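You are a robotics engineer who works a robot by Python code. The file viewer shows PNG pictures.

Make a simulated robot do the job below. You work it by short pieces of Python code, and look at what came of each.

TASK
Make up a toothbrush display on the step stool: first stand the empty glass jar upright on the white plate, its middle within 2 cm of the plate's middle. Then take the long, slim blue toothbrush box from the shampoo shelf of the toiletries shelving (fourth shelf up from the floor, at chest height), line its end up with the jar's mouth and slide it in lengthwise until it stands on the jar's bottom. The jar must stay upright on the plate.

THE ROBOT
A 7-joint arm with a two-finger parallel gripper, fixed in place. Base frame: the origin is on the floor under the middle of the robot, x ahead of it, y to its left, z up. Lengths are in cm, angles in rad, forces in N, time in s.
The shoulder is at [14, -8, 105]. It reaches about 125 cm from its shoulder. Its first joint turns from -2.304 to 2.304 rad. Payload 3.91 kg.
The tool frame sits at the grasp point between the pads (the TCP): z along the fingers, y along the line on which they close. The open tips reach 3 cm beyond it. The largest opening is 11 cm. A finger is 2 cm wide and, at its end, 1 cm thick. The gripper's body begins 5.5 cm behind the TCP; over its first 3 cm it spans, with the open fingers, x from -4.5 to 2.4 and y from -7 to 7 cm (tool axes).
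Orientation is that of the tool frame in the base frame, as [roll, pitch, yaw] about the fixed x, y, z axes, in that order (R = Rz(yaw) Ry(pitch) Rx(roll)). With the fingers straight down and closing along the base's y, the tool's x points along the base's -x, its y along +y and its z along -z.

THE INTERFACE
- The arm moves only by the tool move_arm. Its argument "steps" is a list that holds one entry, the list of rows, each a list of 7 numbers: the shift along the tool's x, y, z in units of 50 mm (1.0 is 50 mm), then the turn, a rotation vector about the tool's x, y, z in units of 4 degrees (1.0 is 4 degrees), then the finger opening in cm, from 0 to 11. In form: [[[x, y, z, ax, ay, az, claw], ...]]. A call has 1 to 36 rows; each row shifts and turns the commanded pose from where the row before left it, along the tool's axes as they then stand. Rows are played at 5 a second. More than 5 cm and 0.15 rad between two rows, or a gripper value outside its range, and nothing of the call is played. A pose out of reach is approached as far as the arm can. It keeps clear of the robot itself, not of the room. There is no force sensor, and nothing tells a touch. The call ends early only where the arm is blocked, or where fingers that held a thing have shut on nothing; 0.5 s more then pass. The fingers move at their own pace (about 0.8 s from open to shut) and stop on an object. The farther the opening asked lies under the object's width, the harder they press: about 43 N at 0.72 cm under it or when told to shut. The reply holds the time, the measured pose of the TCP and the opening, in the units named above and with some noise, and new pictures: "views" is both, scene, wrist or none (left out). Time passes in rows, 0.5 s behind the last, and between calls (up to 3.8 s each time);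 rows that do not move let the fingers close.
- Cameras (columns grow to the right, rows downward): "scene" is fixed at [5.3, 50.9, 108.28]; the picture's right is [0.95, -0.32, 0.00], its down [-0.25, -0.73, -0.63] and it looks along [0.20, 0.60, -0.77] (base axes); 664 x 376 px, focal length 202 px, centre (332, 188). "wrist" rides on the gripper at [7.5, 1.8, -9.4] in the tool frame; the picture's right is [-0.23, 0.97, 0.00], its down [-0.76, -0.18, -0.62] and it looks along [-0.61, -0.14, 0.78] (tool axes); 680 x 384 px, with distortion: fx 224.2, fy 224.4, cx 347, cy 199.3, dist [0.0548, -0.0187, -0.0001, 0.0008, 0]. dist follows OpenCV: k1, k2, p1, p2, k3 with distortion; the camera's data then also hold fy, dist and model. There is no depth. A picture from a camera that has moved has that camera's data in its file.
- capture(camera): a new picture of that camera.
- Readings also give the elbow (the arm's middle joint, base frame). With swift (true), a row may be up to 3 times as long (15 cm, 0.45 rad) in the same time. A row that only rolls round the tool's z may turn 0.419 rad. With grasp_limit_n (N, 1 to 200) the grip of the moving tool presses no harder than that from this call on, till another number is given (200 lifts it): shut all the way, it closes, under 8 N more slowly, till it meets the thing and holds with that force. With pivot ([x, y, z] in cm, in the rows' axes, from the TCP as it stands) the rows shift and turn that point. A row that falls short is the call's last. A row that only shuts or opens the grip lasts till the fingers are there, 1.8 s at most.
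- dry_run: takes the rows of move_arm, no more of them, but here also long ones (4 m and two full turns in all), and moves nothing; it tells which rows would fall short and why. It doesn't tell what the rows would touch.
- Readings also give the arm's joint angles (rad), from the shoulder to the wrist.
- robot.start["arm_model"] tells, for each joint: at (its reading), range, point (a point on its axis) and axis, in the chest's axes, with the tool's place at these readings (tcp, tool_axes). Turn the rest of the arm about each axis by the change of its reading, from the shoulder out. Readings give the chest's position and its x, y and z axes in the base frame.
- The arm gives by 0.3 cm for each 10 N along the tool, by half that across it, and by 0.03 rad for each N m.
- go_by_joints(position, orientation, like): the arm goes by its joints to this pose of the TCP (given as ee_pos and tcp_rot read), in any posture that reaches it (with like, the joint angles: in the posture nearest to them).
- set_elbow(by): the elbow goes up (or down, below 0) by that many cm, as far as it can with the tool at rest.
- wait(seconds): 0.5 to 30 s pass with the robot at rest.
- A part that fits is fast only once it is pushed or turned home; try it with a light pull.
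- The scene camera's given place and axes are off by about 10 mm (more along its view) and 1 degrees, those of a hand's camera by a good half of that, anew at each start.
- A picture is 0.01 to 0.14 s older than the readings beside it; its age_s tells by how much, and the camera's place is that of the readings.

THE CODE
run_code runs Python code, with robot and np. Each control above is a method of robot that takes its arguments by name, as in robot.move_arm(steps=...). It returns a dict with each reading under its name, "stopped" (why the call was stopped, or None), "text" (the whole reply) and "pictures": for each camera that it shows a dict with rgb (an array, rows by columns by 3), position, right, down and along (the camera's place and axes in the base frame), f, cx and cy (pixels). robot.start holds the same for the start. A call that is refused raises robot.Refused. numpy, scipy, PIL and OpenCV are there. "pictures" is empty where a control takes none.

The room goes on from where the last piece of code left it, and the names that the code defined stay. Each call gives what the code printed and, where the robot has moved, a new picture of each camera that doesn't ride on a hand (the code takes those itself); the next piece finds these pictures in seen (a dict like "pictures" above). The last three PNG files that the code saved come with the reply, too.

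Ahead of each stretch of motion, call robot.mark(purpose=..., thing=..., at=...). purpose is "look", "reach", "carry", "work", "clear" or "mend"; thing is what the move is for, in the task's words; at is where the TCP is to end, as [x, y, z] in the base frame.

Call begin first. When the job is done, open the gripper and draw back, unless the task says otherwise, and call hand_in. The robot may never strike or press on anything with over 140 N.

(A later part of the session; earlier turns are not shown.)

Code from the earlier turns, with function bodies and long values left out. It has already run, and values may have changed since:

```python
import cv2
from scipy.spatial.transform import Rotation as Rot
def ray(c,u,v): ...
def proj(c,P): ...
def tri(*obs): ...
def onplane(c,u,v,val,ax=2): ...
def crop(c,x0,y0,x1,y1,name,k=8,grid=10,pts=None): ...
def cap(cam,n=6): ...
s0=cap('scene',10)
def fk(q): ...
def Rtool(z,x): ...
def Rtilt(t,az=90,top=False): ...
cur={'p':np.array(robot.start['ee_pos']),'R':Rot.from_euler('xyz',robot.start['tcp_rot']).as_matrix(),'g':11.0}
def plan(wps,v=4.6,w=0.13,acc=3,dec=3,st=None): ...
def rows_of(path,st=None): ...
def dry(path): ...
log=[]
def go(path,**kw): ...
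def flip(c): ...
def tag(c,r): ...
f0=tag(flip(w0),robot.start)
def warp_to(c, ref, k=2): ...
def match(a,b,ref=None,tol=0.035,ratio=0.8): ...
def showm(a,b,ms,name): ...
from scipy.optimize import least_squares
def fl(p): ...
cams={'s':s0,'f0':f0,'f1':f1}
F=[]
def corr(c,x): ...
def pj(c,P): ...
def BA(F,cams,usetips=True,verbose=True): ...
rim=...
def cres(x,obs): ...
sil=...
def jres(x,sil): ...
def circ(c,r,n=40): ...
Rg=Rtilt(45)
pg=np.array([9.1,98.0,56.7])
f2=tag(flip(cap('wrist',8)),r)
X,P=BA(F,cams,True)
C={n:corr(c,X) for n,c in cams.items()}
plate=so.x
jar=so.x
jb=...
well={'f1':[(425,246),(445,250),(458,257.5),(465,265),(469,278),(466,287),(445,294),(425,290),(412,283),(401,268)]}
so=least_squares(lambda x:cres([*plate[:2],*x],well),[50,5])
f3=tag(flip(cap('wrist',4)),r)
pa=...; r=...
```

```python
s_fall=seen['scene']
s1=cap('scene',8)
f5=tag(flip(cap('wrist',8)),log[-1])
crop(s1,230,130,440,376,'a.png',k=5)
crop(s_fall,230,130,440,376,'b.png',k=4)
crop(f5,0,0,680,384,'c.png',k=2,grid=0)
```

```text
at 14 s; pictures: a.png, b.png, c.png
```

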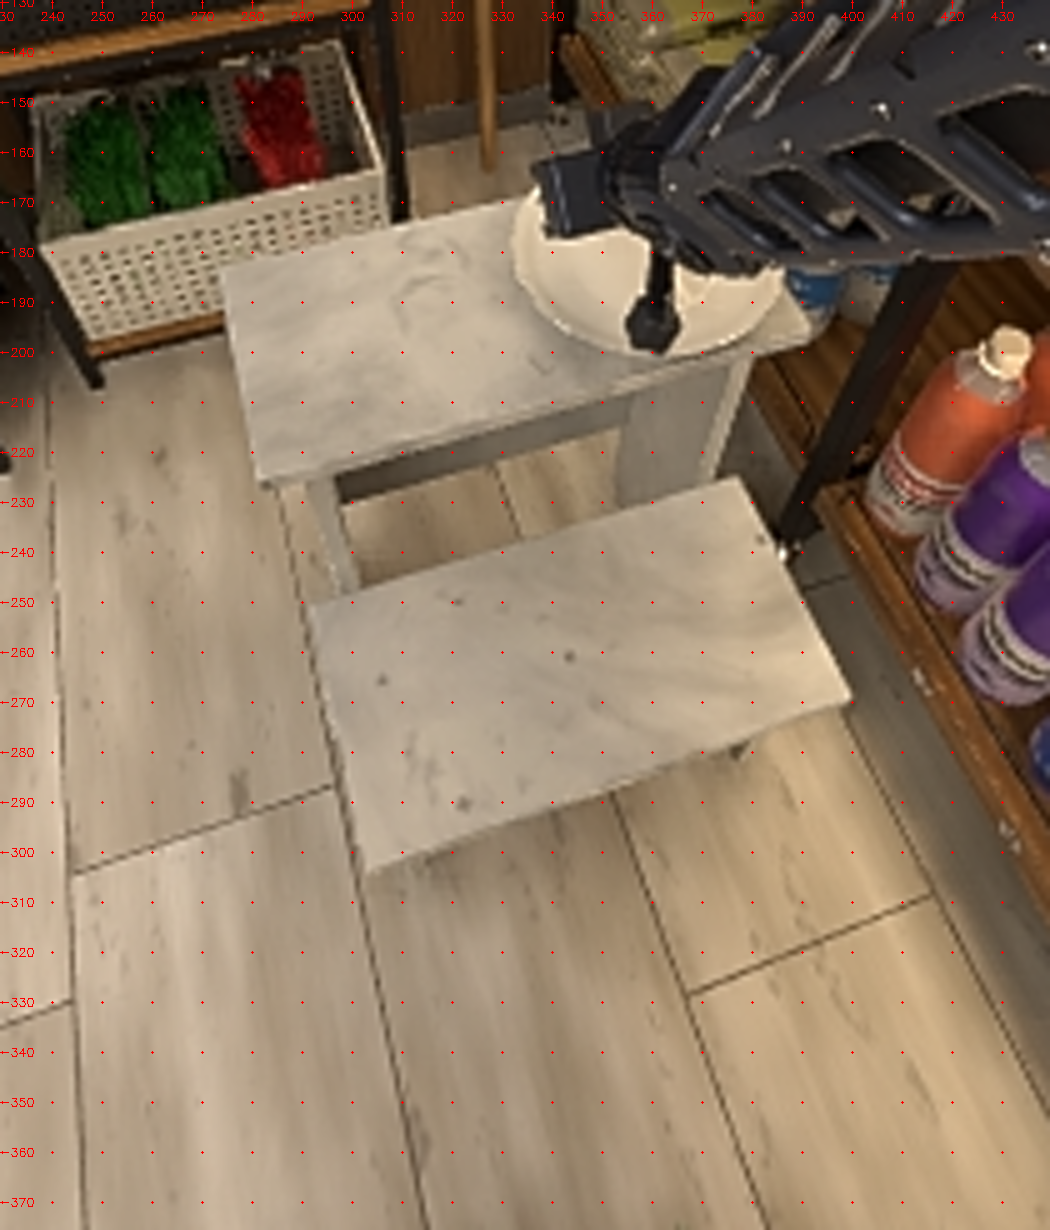

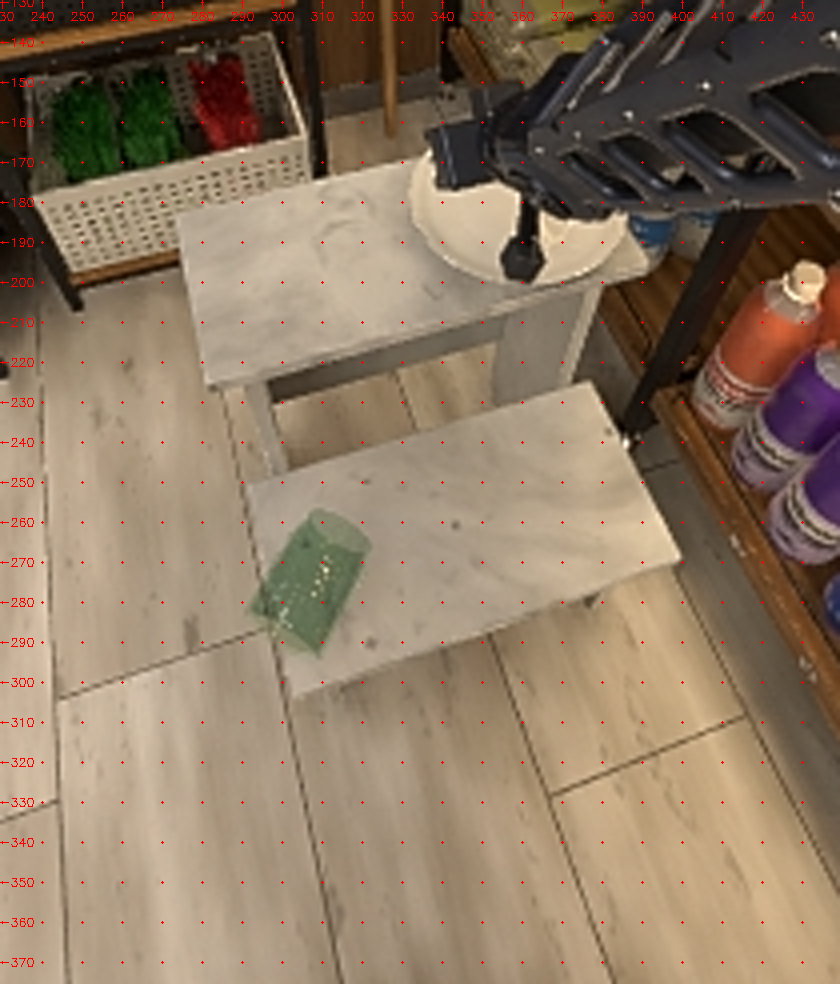

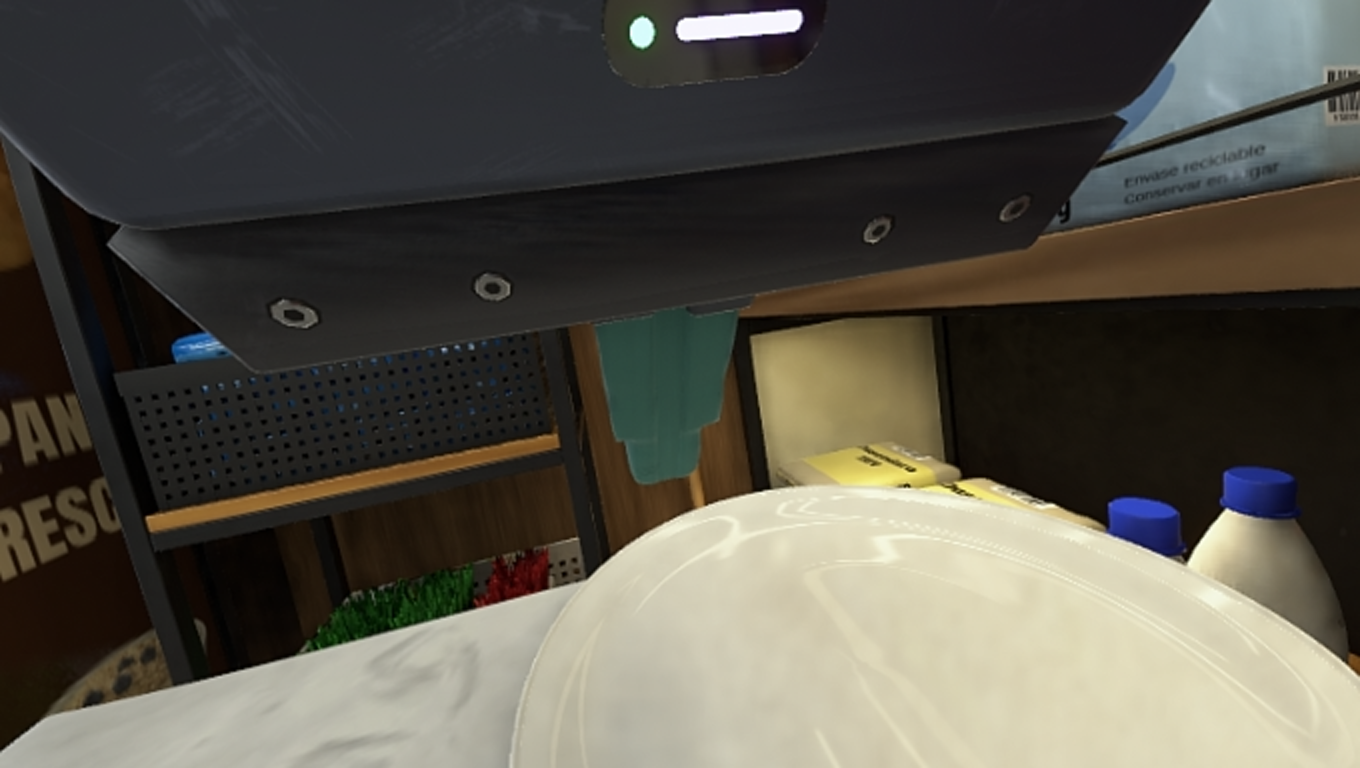

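```python
crop(s1,0,0,664,376,'a.png',k=2,grid=0)
s2=cap('scene',3)
crop(s2,0,0,664,376,'b.png',k=2,grid=0)
print(np.round(rows_of(pa,{'p':pg,'R':Rg}),2));print(np.array([p[0] for p in pa]).round(1))
```

```text
[[-0.11 -0.02 -0.12  0.    0.    0.    0.  ]
 [-0.21 -0.08 -0.23  0.    0.    0.    0.  ]
 [-0.24 -0.25 -0.31 -0.   -0.   -0.    0.  ]
 [-0.01 -0.46 -0.14  0.    0.    0.    0.  ]
 [ 0.03 -0.47 -0.1   0.    0.    0.    0.  ]
 [ 0.05 -0.47 -0.08  0.    0.    0.    0.  ]
 [ 0.08 -0.47 -0.05  0.    0.    0.    0.  ]
 [ 0.11 -0.47 -0.02  0.    0.    0.    0.  ]
 [ 0.15 -0.46  0.02  0.    0.    0.    0.  ]
 [ 0.2  -0.26  0.12  0.    0.    0.    0.  ]
 [ 0.17 -0.09  0.15  0.    0.    0.    0.  ]
 [ 0.09 -0.03  0.08  0.    0.    0.    0.  ]]
[[ 9.2 98.  57.5]
 [ 9.6 97.9 59. ]
 [10.9 97.6 61. ]
 [13.2 97.2 61.6]
 [15.5 96.7 61.8]
 [17.9 96.2 61.9]
 [20.2 95.7 61.8]
 [22.6 95.3 61.4]
 [24.9 94.8 60.8]
 [26.2 94.5 59.7]
 [26.6 94.4 58.6]
 [26.8 94.4 58. ]]
at 14 s; pictures: a.png, b.png
```

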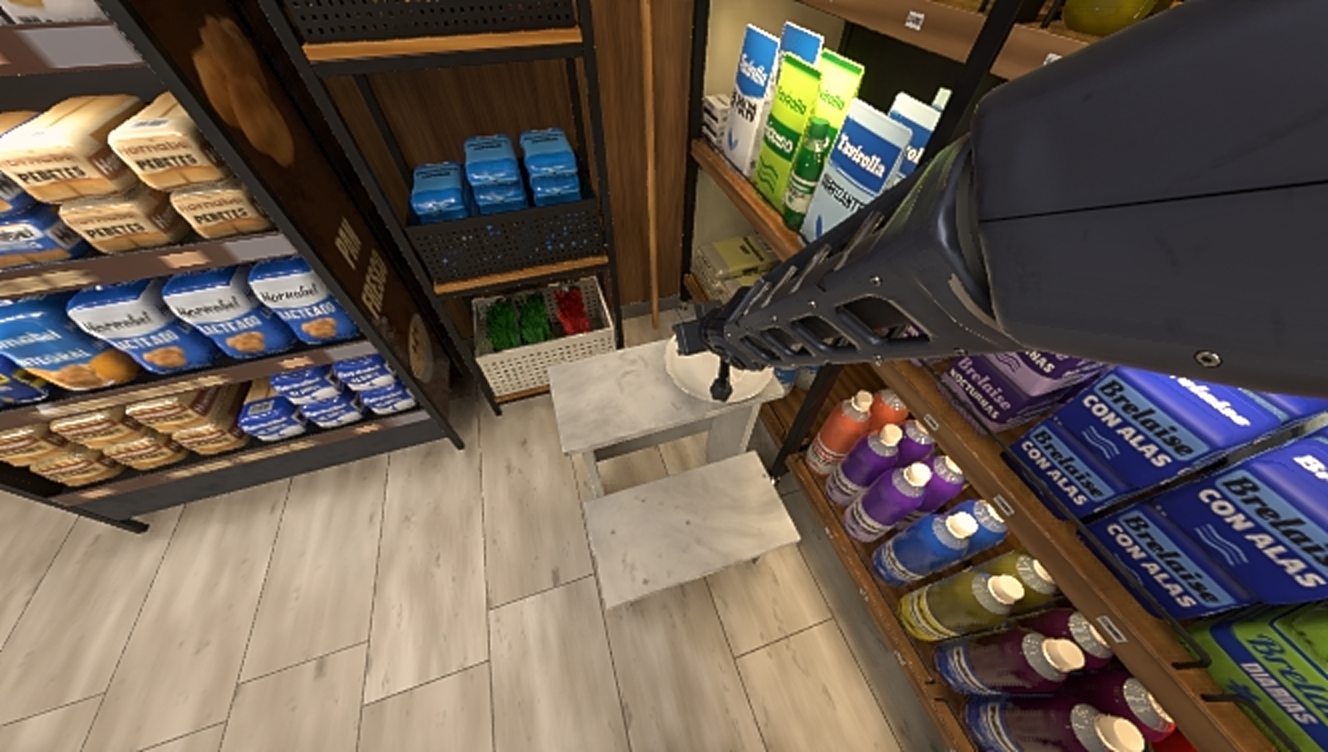

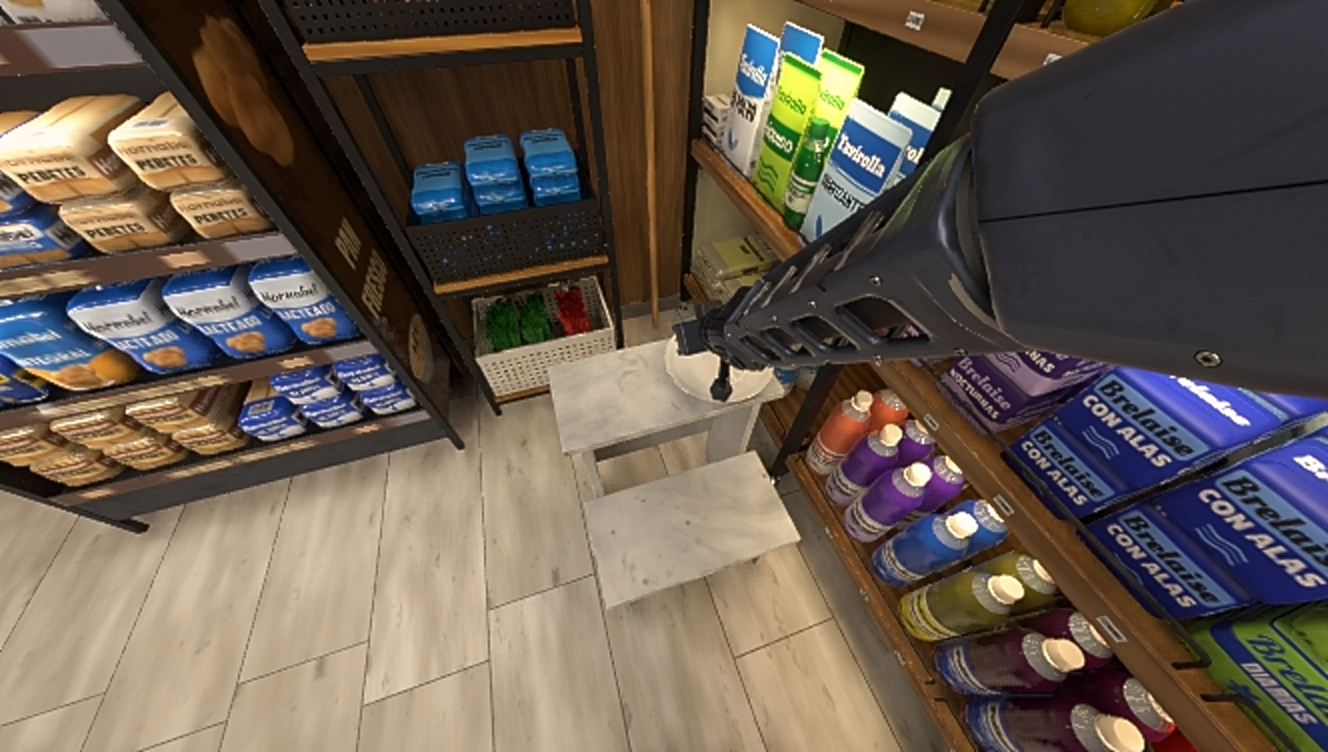

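```python
a=s0['rgb'].astype(float)+8;b=s1['rgb'].astype(float)+8
d=np.log(cv2.GaussianBlur(b,(0,0),1))-np.log(cv2.GaussianBlur(a,(0,0),1));d-=np.median(d[250:,:280].reshape(-1,3),0)
crop({'rgb':np.clip(128+d*700,0,255).astype(np.uint8)},0,0,664,376,'a.png',k=2,grid=0)
print(robot.dry_run(steps=[[[0,0,0,0,0,0,0]]]))
print(onplane(C['s'],307,275,29.6),onplane(C['s'],100,375,0),onplane(C['s'],300,375,0),onplane(C['s'],450,375,0))
```

```text
{'stopped': None, 'text': 'every row is in reach', 'every row is in reach': '', 'pictures': {}}
[ 3.75 74.52 29.6 ] [-82.48  72.9    0.  ] [-8.42 48.33  0.  ] [47.11 29.9   0.  ]
at 14 s; pictures: scene, a.png
```

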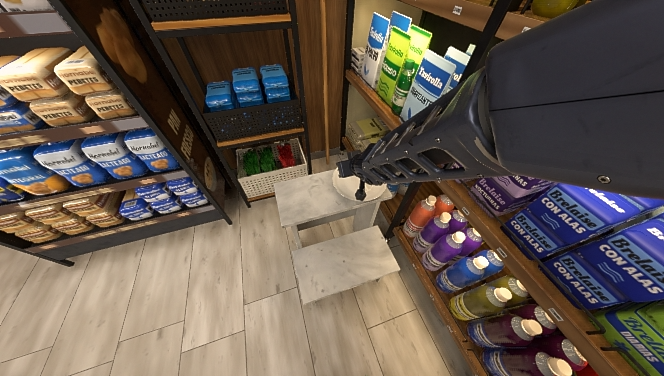

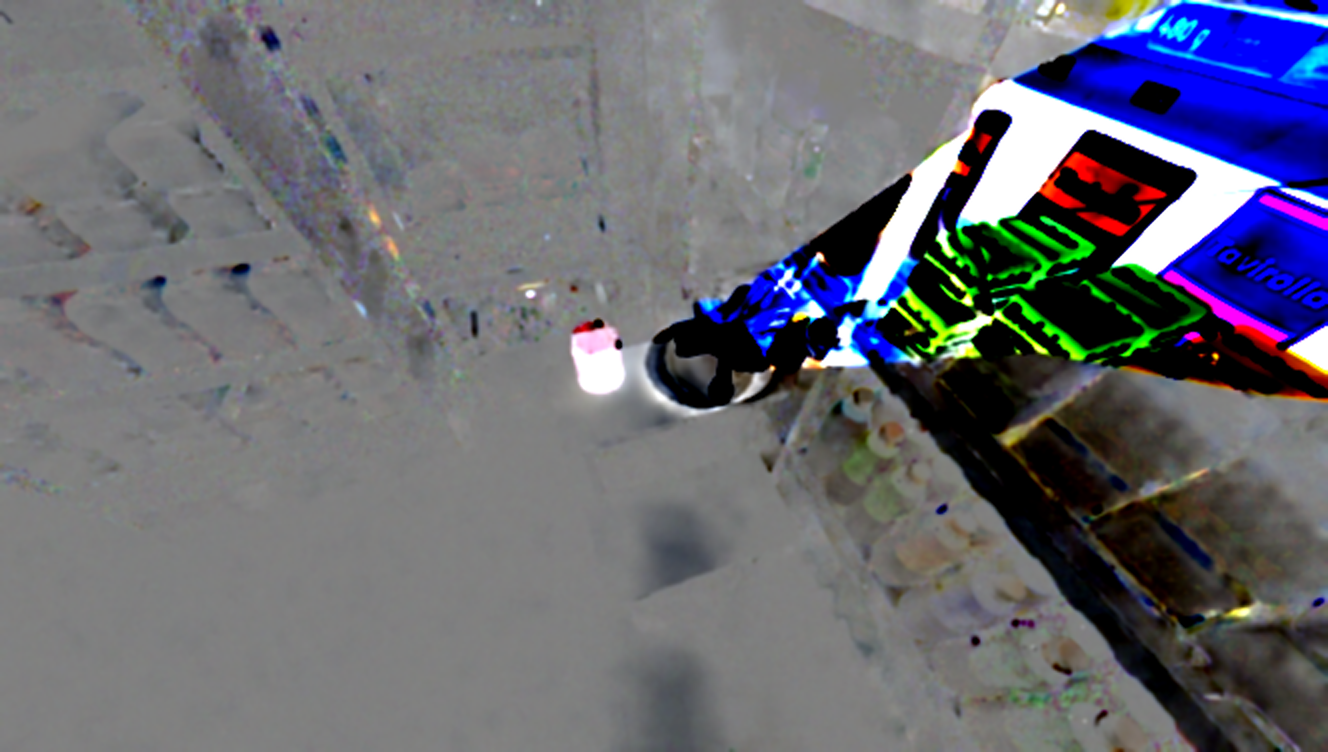

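```python
def sync(r):
    cur['p']=np.array(r['ee_pos']);cur['R']=Rot.from_euler('xyz',r['tcp_rot']).as_matrix()
sync(log[-1]);cur['g']=6
robot.mark(purpose='mend',thing='empty glass jar',at=[-3,58,90])
pa=plan([([20,84,72],Rtilt(27),11),([-3,58,90],Rtilt(-20),11)],acc=2,dec=2)
dry(pa)
r=go(pa)
f6=tag(flip(cap('wrist',6)),r)
crop(f6,0,0,680,384,'a.png',k=2,grid=0)
```

```text
15 rows: every row is in reach
t: 18.0
ee_pos: [-2.86, 57.8, 90.02]
tcp_rot: [3.141, -0.349, -1.567]
gripper_width: 10.98
joint angles: [-1.333, 0.812, 0.661, 1.714, -0.389, 1.126, 0.571]
elbow: [21.1, 33.12, 139.55]
joints allow a turn about the tool's z of: [3.142, -4.189]
chest position: [13.93, 0.01, 104.94]
chest axes: [[1.0, 0.0, 0.0], [0.0, 1.0, -0.0001], [0.0, 0.0001, 1.0]] 
stopped None | pos err [ 0.14 -0.2   0.02] rot err [0.    0.001 0.004]
at 18 s; pictures: scene, a.png
```

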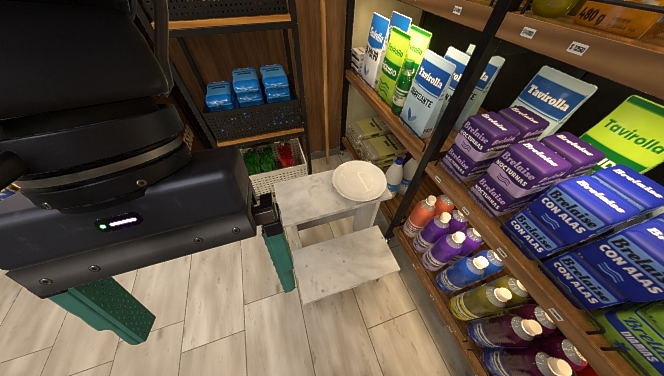

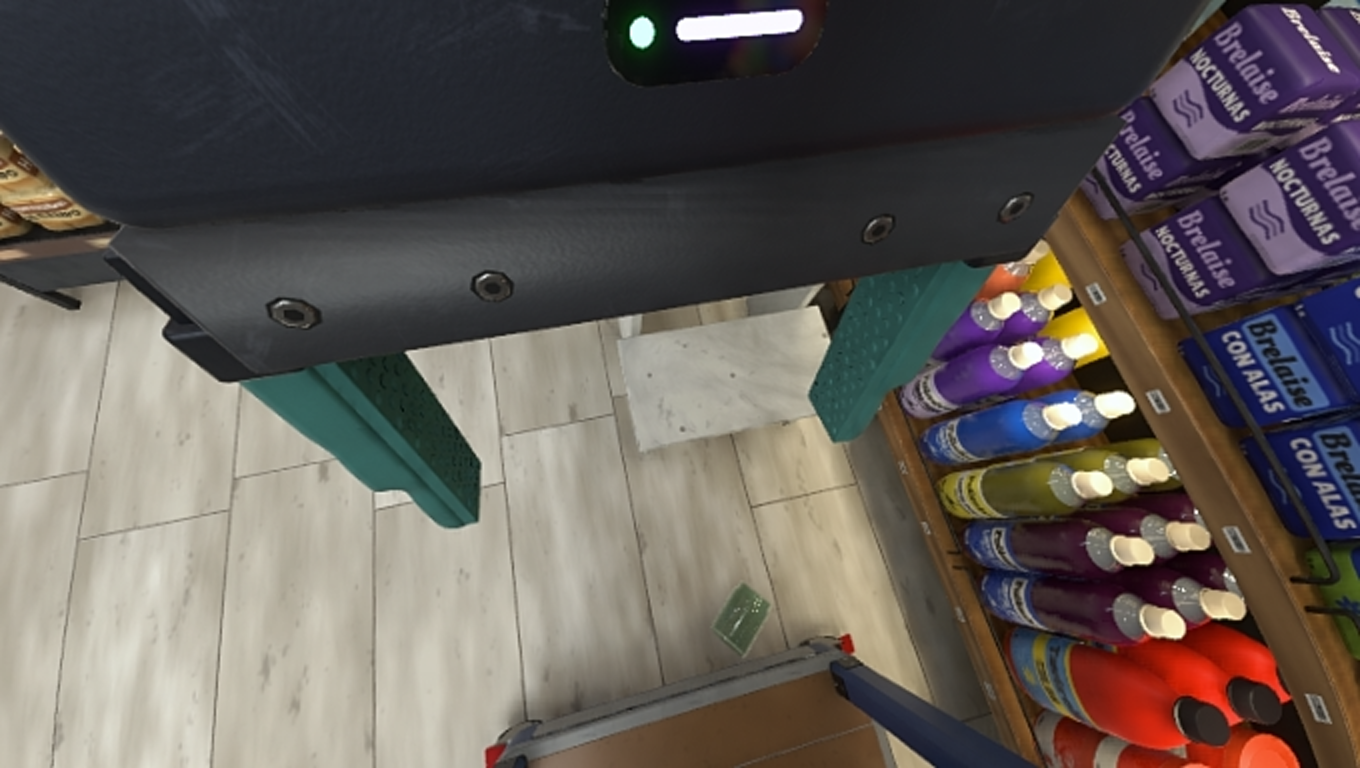

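```python
cams['f6']=f6;C['f6']=corr(f6,X)
crop(f6,335,275,445,360,'a.png',k=10)
J=onplane(C['f6'],370.5,309.5,4);print(J)
for p in[(327,158),(278,0),(82,15),(222,140)]: print('bench',onplane(C['f0'],*fl(p),88))
def dry1(p,R):
    return robot.dry_run(steps=[rows_of([(np.array(p,float),R,11)])])['text']
for z in(60,40,30,20,12,6):
    print(z,dry1([J[0],J[1]+2,z],Rtilt(-8)))
```

```text
[13.82 33.08  4.  ]
bench [28.75 28.94 88.  ]
bench [-17.64  29.57  88.  ]
bench [-26.86 -22.77  88.  ]
bench [13.02 -6.5  88.  ]
60 every row is in reach
40 every row is in reach
30 every row is in reach
20 every row is in reach
12 would fall short: row 1 (row 1: the arm would meet the robot's body; short by 1.9 cm and 0.0 rad; no clear posture reaches the last pose from here)
6 would fall short: row 1 (row 1: the arm would meet the robot's body; short by 8.0 cm and 0.017 rad; no clear posture reaches the last pose from here)
at 18 s; pictures: scene, a.png
```

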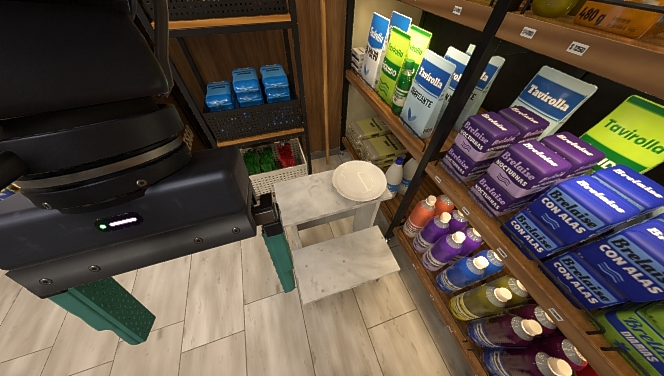

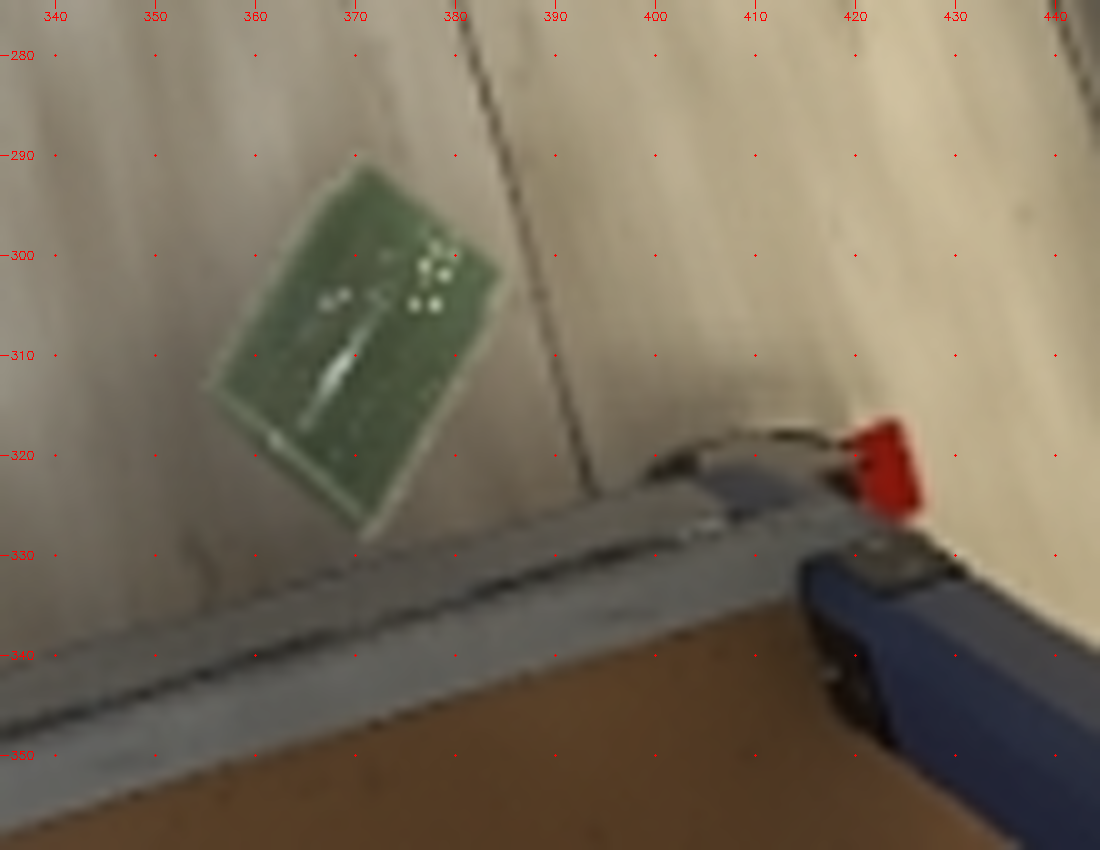

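```python
import re,time
def dry2(p,R,via=None):
    via=via or [(np.array([p[0],max(p[1],48),55.]),R,11)]
    return robot.dry_run(steps=[rows_of(via+[(np.array(p,float),R,11)])])['text']
t0=time.time()
for xy in[(14,36),(14,42),(0,42),(-15,42),(24,42),(32,40),(38,38),(42,34),(45,30),(47,26),(49,21),(40,28),(40,20),(52,16)]:
    print(xy,dry2([*xy,4],Rtilt(0,az=-90+0)))
print(time.time()-t0)
```

```text
(14, 36) would fall short: row 2 (row 2: the arm would meet the robot's body; short by 10.3 cm and 0.0 rad; no clear posture reaches the last pose from here)
(14, 42) would fall short: row 2 (row 2: the arm would meet the robot's body; short by 9.7 cm and 0.0 rad; no clear posture reaches the last pose from here)
(0, 42) would fall short: row 2 (row 2: the arm would meet the robot's body; short by 10.0 cm and 0.0 rad; no clear posture reaches the last pose from here)
(-15, 42) would fall short: row 2 (row 2: the arm would meet the robot's body; short by 13.9 cm and 0.0 rad; no clear posture reaches the last pose from here)
(24, 42) would fall short: row 2 (row 2: the arm would meet the robot's body; short by 10.0 cm and 0.0 rad; no clear posture reaches the last pose from here)
(32, 40) would fall short: row 2 (row 2: the arm would meet the robot's body; short by 11.0 cm and 0.0 rad; no clear posture reaches the last pose from here)
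(38, 38) would fall short: row 2 (row 2: the arm would meet the robot's body; short by 9.5 cm and 0.0 rad; no clear posture reaches the last pose from here)
(42, 34) would fall short: row 2 (row 2: the arm would meet the robot's body; short by 7.3 cm and 0.0 rad; no clear posture reaches the last pose from here)
(45, 30) would fall short: row 2 (row 2: the arm would meet the robot's body; short by 6.0 cm and 0.0 rad; no clear posture reaches the last pose from here)
(47, 26) would fall short: row 2 (row 2: the arm would meet the robot's body; short by 3.6 cm and 0.0 rad; no clear posture reaches the last pose from here)
(49, 21) would fall short: row 2 (row 2: joint 2 at its end (1 is at the shoulder); short by 1.3 cm and 0.0 rad; no clear posture reaches the last pose from here)
(40, 28) would fall short: row 2 (row 2: the arm would meet the robot's body; short by 3.7 cm and 0.0 rad; no clear posture reaches the last pose from here)
(40, 20) would fall short: row 2 (row 2: the arm would meet the robot's body; short by 3.8 cm and 0.0 rad; no clear posture reaches the last pose from here)
(52, 16) would fall short: row 2 (row 2: joint 2 at its end (1 is at the shoulder); short by 1.2 cm and 0.0 rad; no clear posture reaches the last pose from here)
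16.050509452819824
at 18 s; pictures: scene
```

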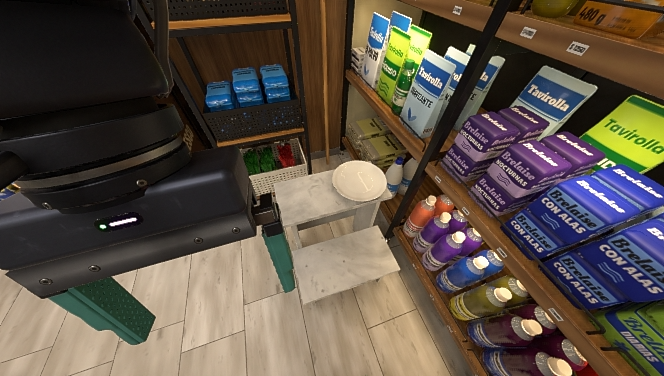

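```python
crop(f6,430,60,680,384,'a.png',k=3,grid=20)
crop(f0,200,135,430,300,'b.png',k=5)
crop(s0,390,90,664,376,'c.png',k=3,grid=20)
```

```text
at 18 s; pictures: a.png, b.png, c.png
```

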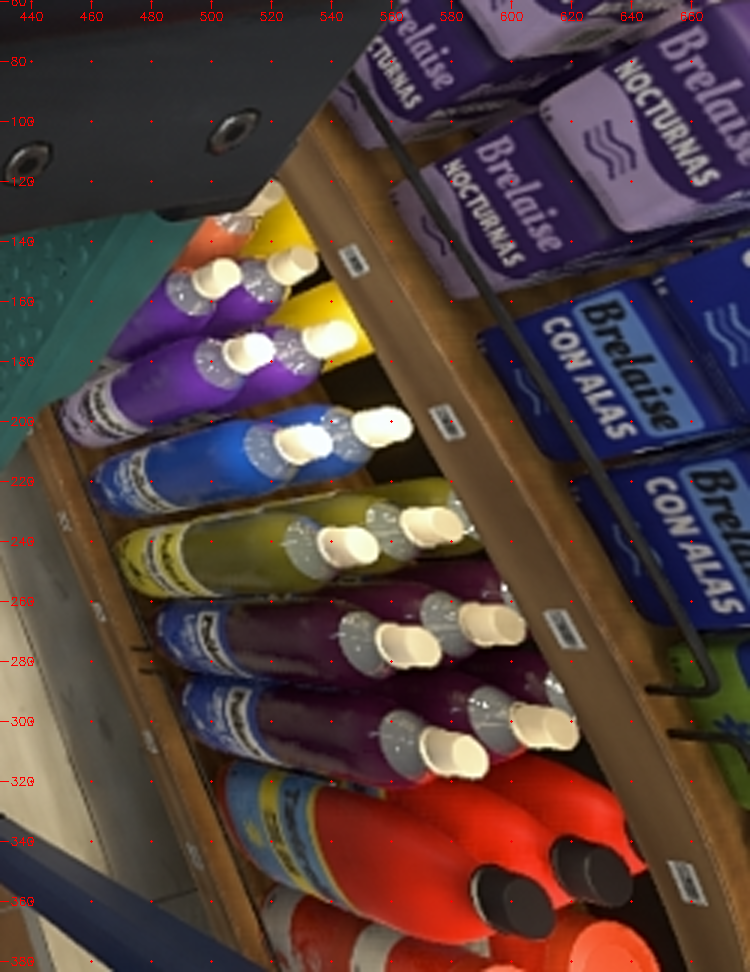

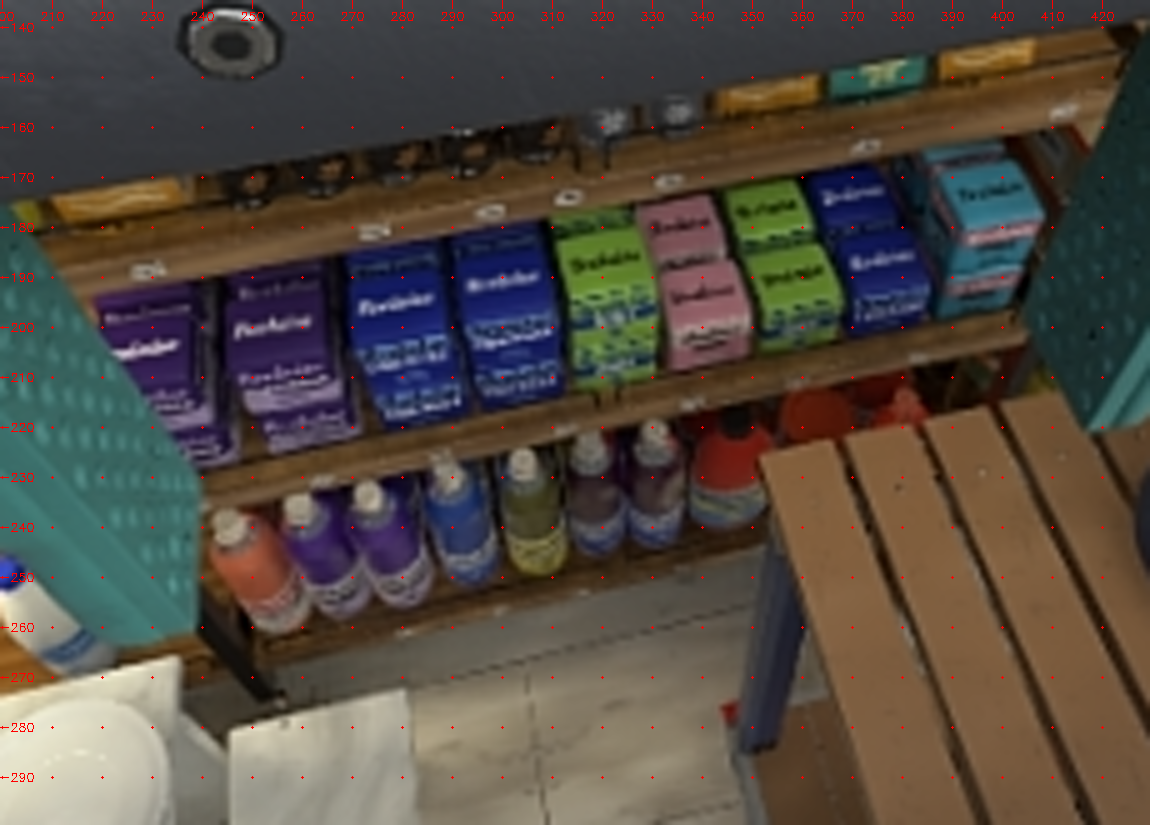

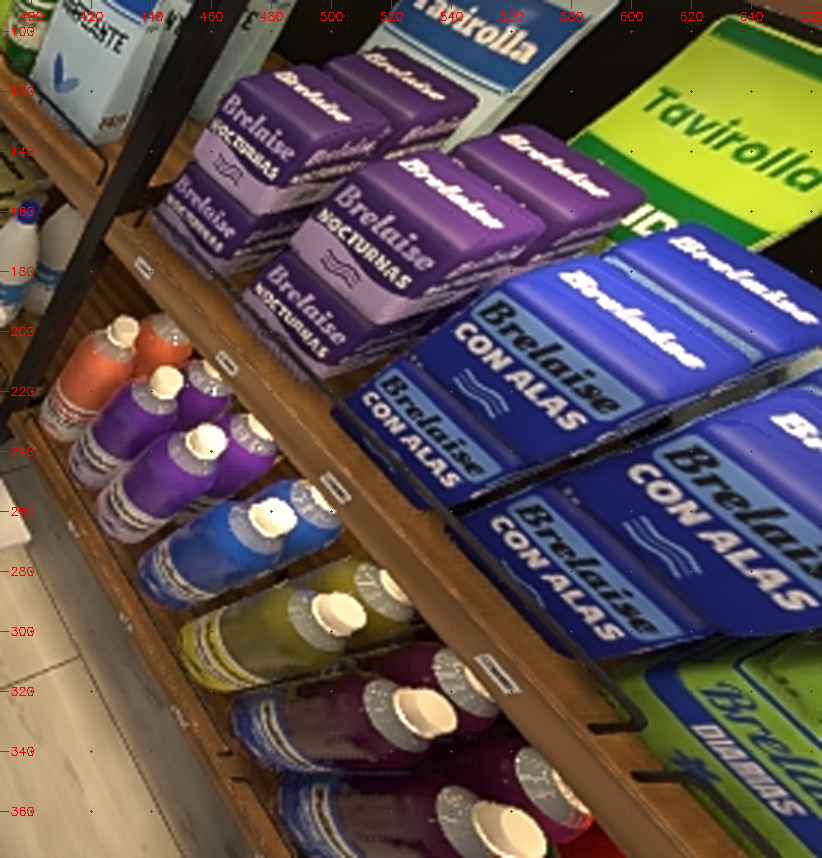

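```python
G={'tag2a':[('s',465,210.3),('f6',547,146)],'tag2b':[('s',501,252.3),('f6',578.3,200),('f0',287.6,226)],'tag2c':[('s',555,314),('f6',617.5,269),('f0',313,220.5)],
'tag2d':[('f6',658,353.7),('f0',338.3,215.3)],'rail2':[('s',588,332),('f6',645,289.3)],'rail2b':[('s',601,348),('f6',652.5,304)],
'tag1a':[('s',431.3,297),('f6',451,233),('f0',299.3,256.7)],'tag1b':[('s',449.5,329),('f6',462,263),('f0',316.3,253)],
'capY':[('s',503.7,293.5),('f6',549,241.5),('f0',304,226.5)],'capB':[('s',481.5,261.5),('f6',533.5,207)],
'tag3':[('s',577,47),('f0',229,188.5)],'blueTopCorner':[('s',612,230),('f0',290,201)],
'sp2':[('s',343.5,260.8),('f6',366,187.3)],'sp3':[('s',322.3,290.4),('f6',341,214)],
'cart_low_corner':[('f0',347.5,286),('f6',415,332)],'brake':[('f0',344,276),('f6',424,316.5)]}
for k,o in G.items(): print(k,tri(*[(C[n],u,v) for n,u,v in o]))
for p in[(312,192),(330,190),(333,199),(349,197),(352,195),(368,193)]: print(p,onplane(C['f0'],*p,54,0))
for p in[(335,339),(395,324),(335,348),(400,329)]: print(p,onplane(C['f6'],*p,29,1))
for p in[(355,313),(371,329),(371,290),(385,301)]: print(p,onplane(C['f6'],*p,4))
```

```text
tag2a (array([50.23, 67.92, 59.88]), [np.float64(0.03), np.float64(0.03)])
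tag2b (array([49.62, 55.63, 60.33]), [np.float64(0.26), np.float64(0.2), np.float64(0.44)])
tag2c (array([49.57, 42.28, 60.39]), [np.float64(0.25), np.float64(0.14), np.float64(0.27)])
tag2d (array([49.49, 28.35, 60.54]), [np.float64(0.21), np.float64(0.21)])
rail2 (array([50.27, 38.65, 62.42]), [np.float64(0.01), np.float64(0.01)])
rail2b (array([49.2 , 36.61, 63.19]), [np.float64(0.0), np.float64(0.0)])
tag1a (array([48.93, 54.42, 16.95]), [np.float64(0.23), np.float64(0.58), np.float64(0.5)])
tag1b (array([49.27, 43.14, 15.9 ]), [np.float64(0.31), np.float64(0.33), np.float64(0.19)])
capY (array([55.28, 47.59, 45.14]), [np.float64(0.35), np.float64(0.38), np.float64(0.44)])
capB (array([54.32, 56.35, 46.79]), [np.float64(0.16), np.float64(0.16)])
tag3 (array([50.52, 72.41, 97.37]), [np.float64(0.39), np.float64(0.39)])
blueTopCorner (array([52.61, 51.3 , 78.08]), [np.float64(0.59), np.float64(0.59)])
sp2 (array([18.61, 75.67, 26.64]), [np.float64(0.47), np.float64(0.47)])
sp3 (array([ 7.51, 67.92, 27.34]), [np.float64(0.41), np.float64(0.41)])
cart_low_corner (array([22.39, 28.72, 22.82]), [np.float64(0.35), np.float64(0.35)])
brake (array([32.47, 27.48,  7.73]), [np.float64(0.32), np.float64(0.32)])
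(312, 192) [54.   40.89 80.1 ]
(330, 190) [54.   32.02 78.95]
(333, 199) [54.   30.47 70.64]
(349, 197) [54.   21.74 69.57]
(352, 195) [54.   20.18 70.89]
(368, 193) [54.   11.18 69.82]
(335, 339) [-1.84 29.   10.74]
(395, 324) [19.33 29.   12.87]
(335, 348) [-2.57 29.   18.53]
(400, 329) [18.98 29.   18.52]
(355, 313) [ 7.64 33.31  4.  ]
(371, 329) [12.25 26.93  4.  ]
(371, 290) [15.88 39.5   4.  ]
(385, 301) [20.25 34.58  4.  ]
at 18 s; pictures: none, as the robot has not moved
```

```python
def Rd(az,t=0): return Rtilt(t,az)
via=[(np.array([55,20,130.]),Rd(40),11),(np.array([55,-40,130.]),Rd(-40),11),(np.array([20,-60,100.]),Rd(-85),11),(np.array([20,-58,50.]),Rd(-85),11)]
for xy in[(14,-54),(14,-42),(14,-66),(25,-52),(32,-50),(38,-48),(0,-52),(-10,-50)]:
    print(xy,dry2([*xy,4],Rd(-85),via))
```

```text
(14, -54) would fall short: row 5 (row 5: joint 2 at its end (1 is at the shoulder); short by 1.3 cm and 0.0 rad; no clear posture reaches the last pose from here)
(14, -42) would fall short: row 5 (row 5: joint 2 at its end (1 is at the shoulder); short by 2.9 cm and 0.0 rad; no clear posture reaches the last pose from here)
(14, -66) would fall short: row 5 (row 5: joint 2 at its end (1 is at the shoulder); short by 2.9 cm and 0.0 rad; no clear posture reaches the last pose from here)
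(25, -52) would fall short: row 5 (row 5: joint 2 at its end (1 is at the shoulder); short by 1.3 cm and 0.0 rad; no clear posture reaches the last pose from here)
(32, -50) would fall short: row 5 (row 5: joint 2 at its end (1 is at the shoulder); short by 1.4 cm and 0.0 rad; no clear posture reaches the last pose from here)
(38, -48) would fall short: row 5 (row 5: joint 2 at its end (1 is at the shoulder); short by 1.4 cm and 0.0 rad; no clear posture reaches the last pose from here)
(0, -52) would fall short: row 5 (row 5: joint 2 at its end (1 is at the shoulder); short by 1.3 cm and 0.0 rad; no clear posture reaches the last pose from here)
(-10, -50) would fall short: row 5 (row 5: the arm would meet the robot's body; short by 1.8 cm and 0.0 rad; no clear posture reaches the last pose from here)
at 18 s; pictures: scene
```

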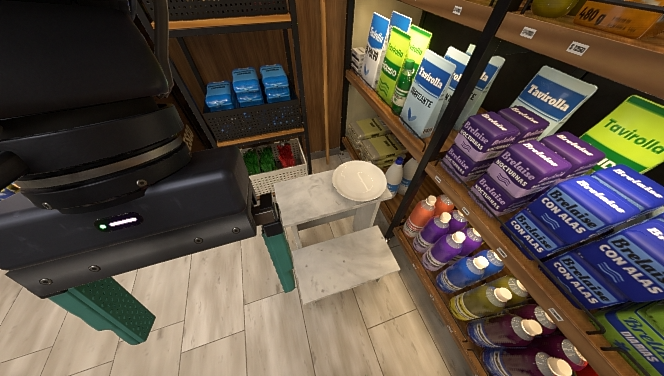

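```python
robot.mark(purpose='reach',thing='blue toothbrush box',at=[16,44,148])
pa=plan([([16,44,148],Rtilt(58,az=5),11)],acc=2,dec=2)
dry(pa)
r=go(pa)
f7=tag(flip(cap('wrist',8)),r);cams['f7']=f7;C['f7']=corr(f7,X)
crop(f7,0,0,680,384,'a.png',k=2,grid=0)
```

```text
17 rows: every row is in reach
t: 22.0
ee_pos: [16.12, 43.87, 147.98]
tcp_rot: [3.14, 1.011, -3.052]
gripper_width: 10.98
joint angles: [-1.379, -0.044, 0.466, 1.705, -0.974, 1.67, 1.751]
elbow: [12.17, -5.78, 159.25]
joints allow a turn about the tool's z of: [1.222, -4.712]
chest position: [13.93, -0.0, 104.94]
chest axes: [[1.0, 0.0, 0.0], [0.0, 1.0, 0.0], [0.0, 0.0, 1.0]] 
stopped None | pos err [ 0.12 -0.13 -0.02] rot err [0.001 0.001 0.004]
at 22 s; pictures: scene, a.png
```

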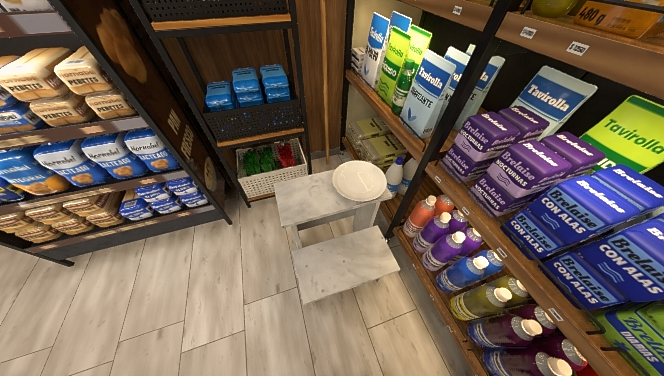

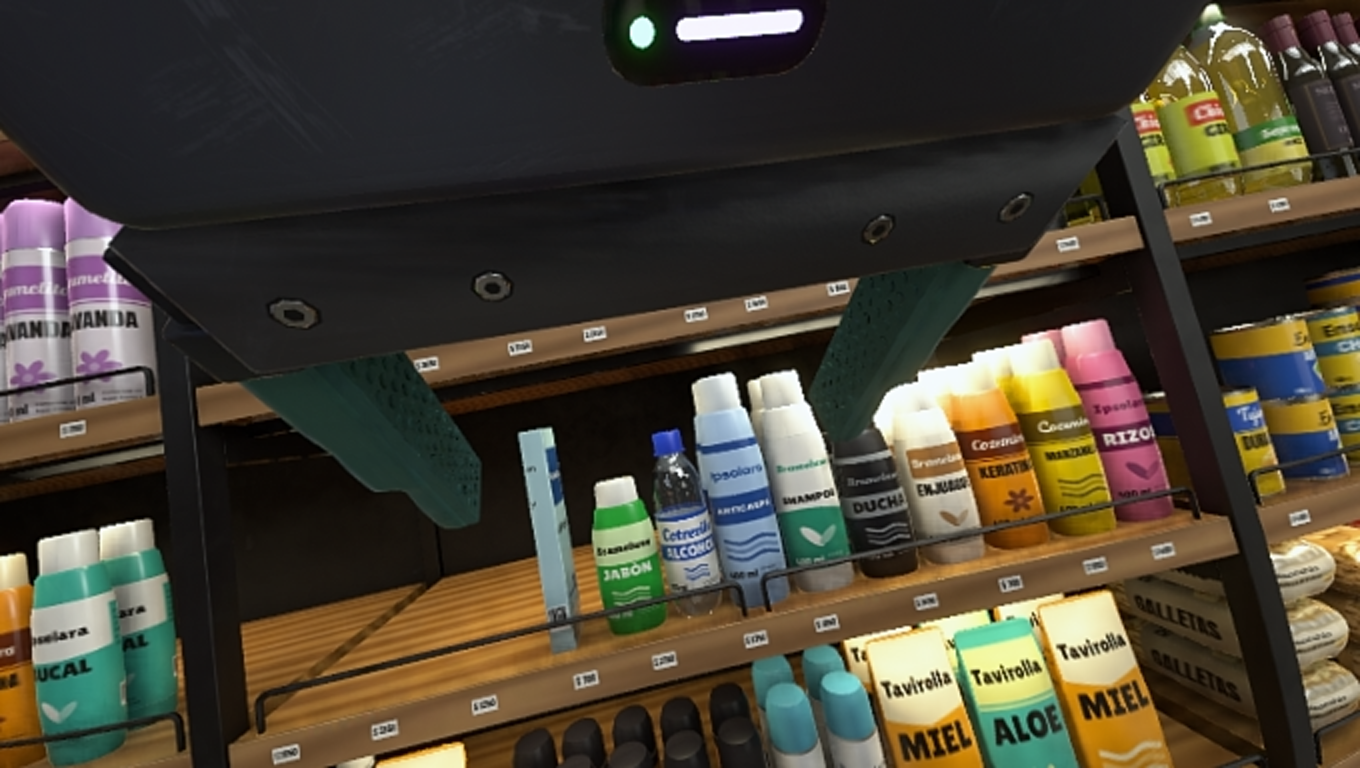

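```python
crop(f7,235,195,345,350,'a.png',k=7)
s3=cap('scene',8)
crop(s3,320,150,400,210,'b.png',k=10)
c=C['f7']
for n,p in dict(edge_top=(280,331),edge_bot=(283,352),rail=(275,314),up_edge_bot=(260,182),up_edge_top=(258,166)).items(): print(n,onplane(c,*p,49.5,0))
for xx in(52,54,56):
  print([onplane(c,*p,xx,0).tolist() for p in[(276,327),(290,324),(259,217),(276,214),(306,310)]])
```

```text
edge_top [ 49.5   56.83 127.07]
edge_bot [ 49.5   56.88 123.49]
rail [ 49.5   57.25 130.14]
up_edge_bot [ 49.5   56.02 155.09]
up_edge_top [ 49.5   55.87 158.35]
[[52.0, 58.15, 126.81], [52.0, 55.42, 126.73], [52.0, 58.06, 148.36], [52.0, 54.57, 148.26], [52.0, 51.92, 128.55]]
[[54.0, 58.73, 125.94], [54.0, 55.88, 125.85], [54.0, 58.64, 148.39], [54.0, 54.99, 148.29], [54.0, 52.23, 127.75]]
[[56.0, 59.31, 125.06], [56.0, 56.35, 124.98], [56.0, 59.21, 148.42], [56.0, 55.42, 148.31], [56.0, 52.55, 126.94]]
at 22 s; pictures: a.png, b.png
```

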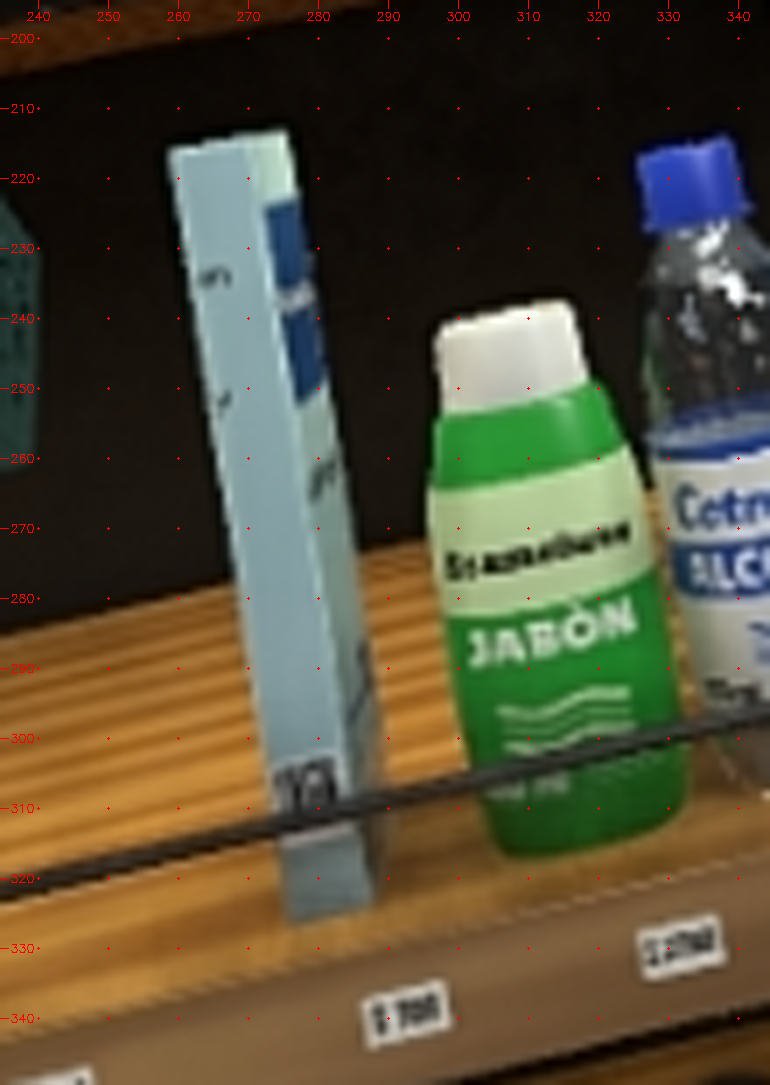

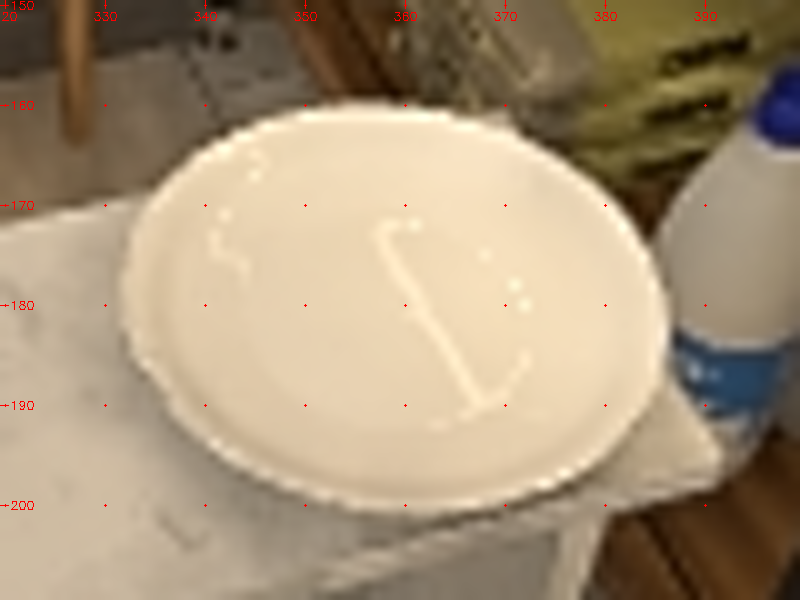

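```python
rim2={'s':[(331.7,178),(386.5,181),(357,159.7),(362,200.9),(340,164.6),(380,169.4),(340,193.7),(380,194.5),(350,198.8),(370,162.7)]}
so=least_squares(lambda x:cres([x[0],x[1],plate[2],x[2]],rim2),[30,95,10]);print('plate now',so.x)
so0=least_squares(lambda x:cres([x[0],x[1],plate[2],x[2]],{'s':rim['s']}),[30,95,10]);print('plate before',so0.x,'shift',so.x-so0.x)
plate2=plate.copy();plate2[:2]+=(so.x-so0.x)[:2];print(plate2)
robot.mark(purpose='reach',thing='blue toothbrush box',at=[53.5,56.8,145])
pa=plan([([38,56.3,149.2],Rtilt(75,az=0),7)],acc=2,dec=2)
dry(pa)
r=go(pa,grasp_limit_n=200)
f8=tag(flip(cap('wrist',8)),r);cams['f8']=f8;C['f8']=corr(f8,X)
crop(f8,0,0,680,384,'a.png',k=2,grid=0)
crop(f8,250,150,440,384,'b.png',k=4)
```

```text
plate now [30.4870577  94.63809425 10.02108642]
plate before [26.93646204 94.73433428  9.92505287] shift [ 3.55059567 -0.09624003  0.09603355]
[30.3327434  94.65227288 51.92742984  9.95523115]
8 rows: every row is in reach
t: 24.2
ee_pos: [38.08, 56.42, 149.11]
tcp_rot: [3.14, 1.311, -3.141]
gripper_width: 7.02
joint angles: [-1.22, 0.197, 0.34, 1.531, -1.379, 1.524, 1.709]
elbow: [17.47, 6.49, 157.05]
joints allow a turn about the tool's z of: [1.222, -4.712]
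chest position: [13.93, -0.0, 104.94]
chest axes: [[1.0, 0.0, 0.0], [0.0, 1.0, 0.0], [0.0, 0.0, 1.0]] 
stopped None | pos err [ 0.08  0.12 -0.09] rot err [ 0.    -0.002  0.002]
at 24 s; pictures: scene, a.png, b.png
```

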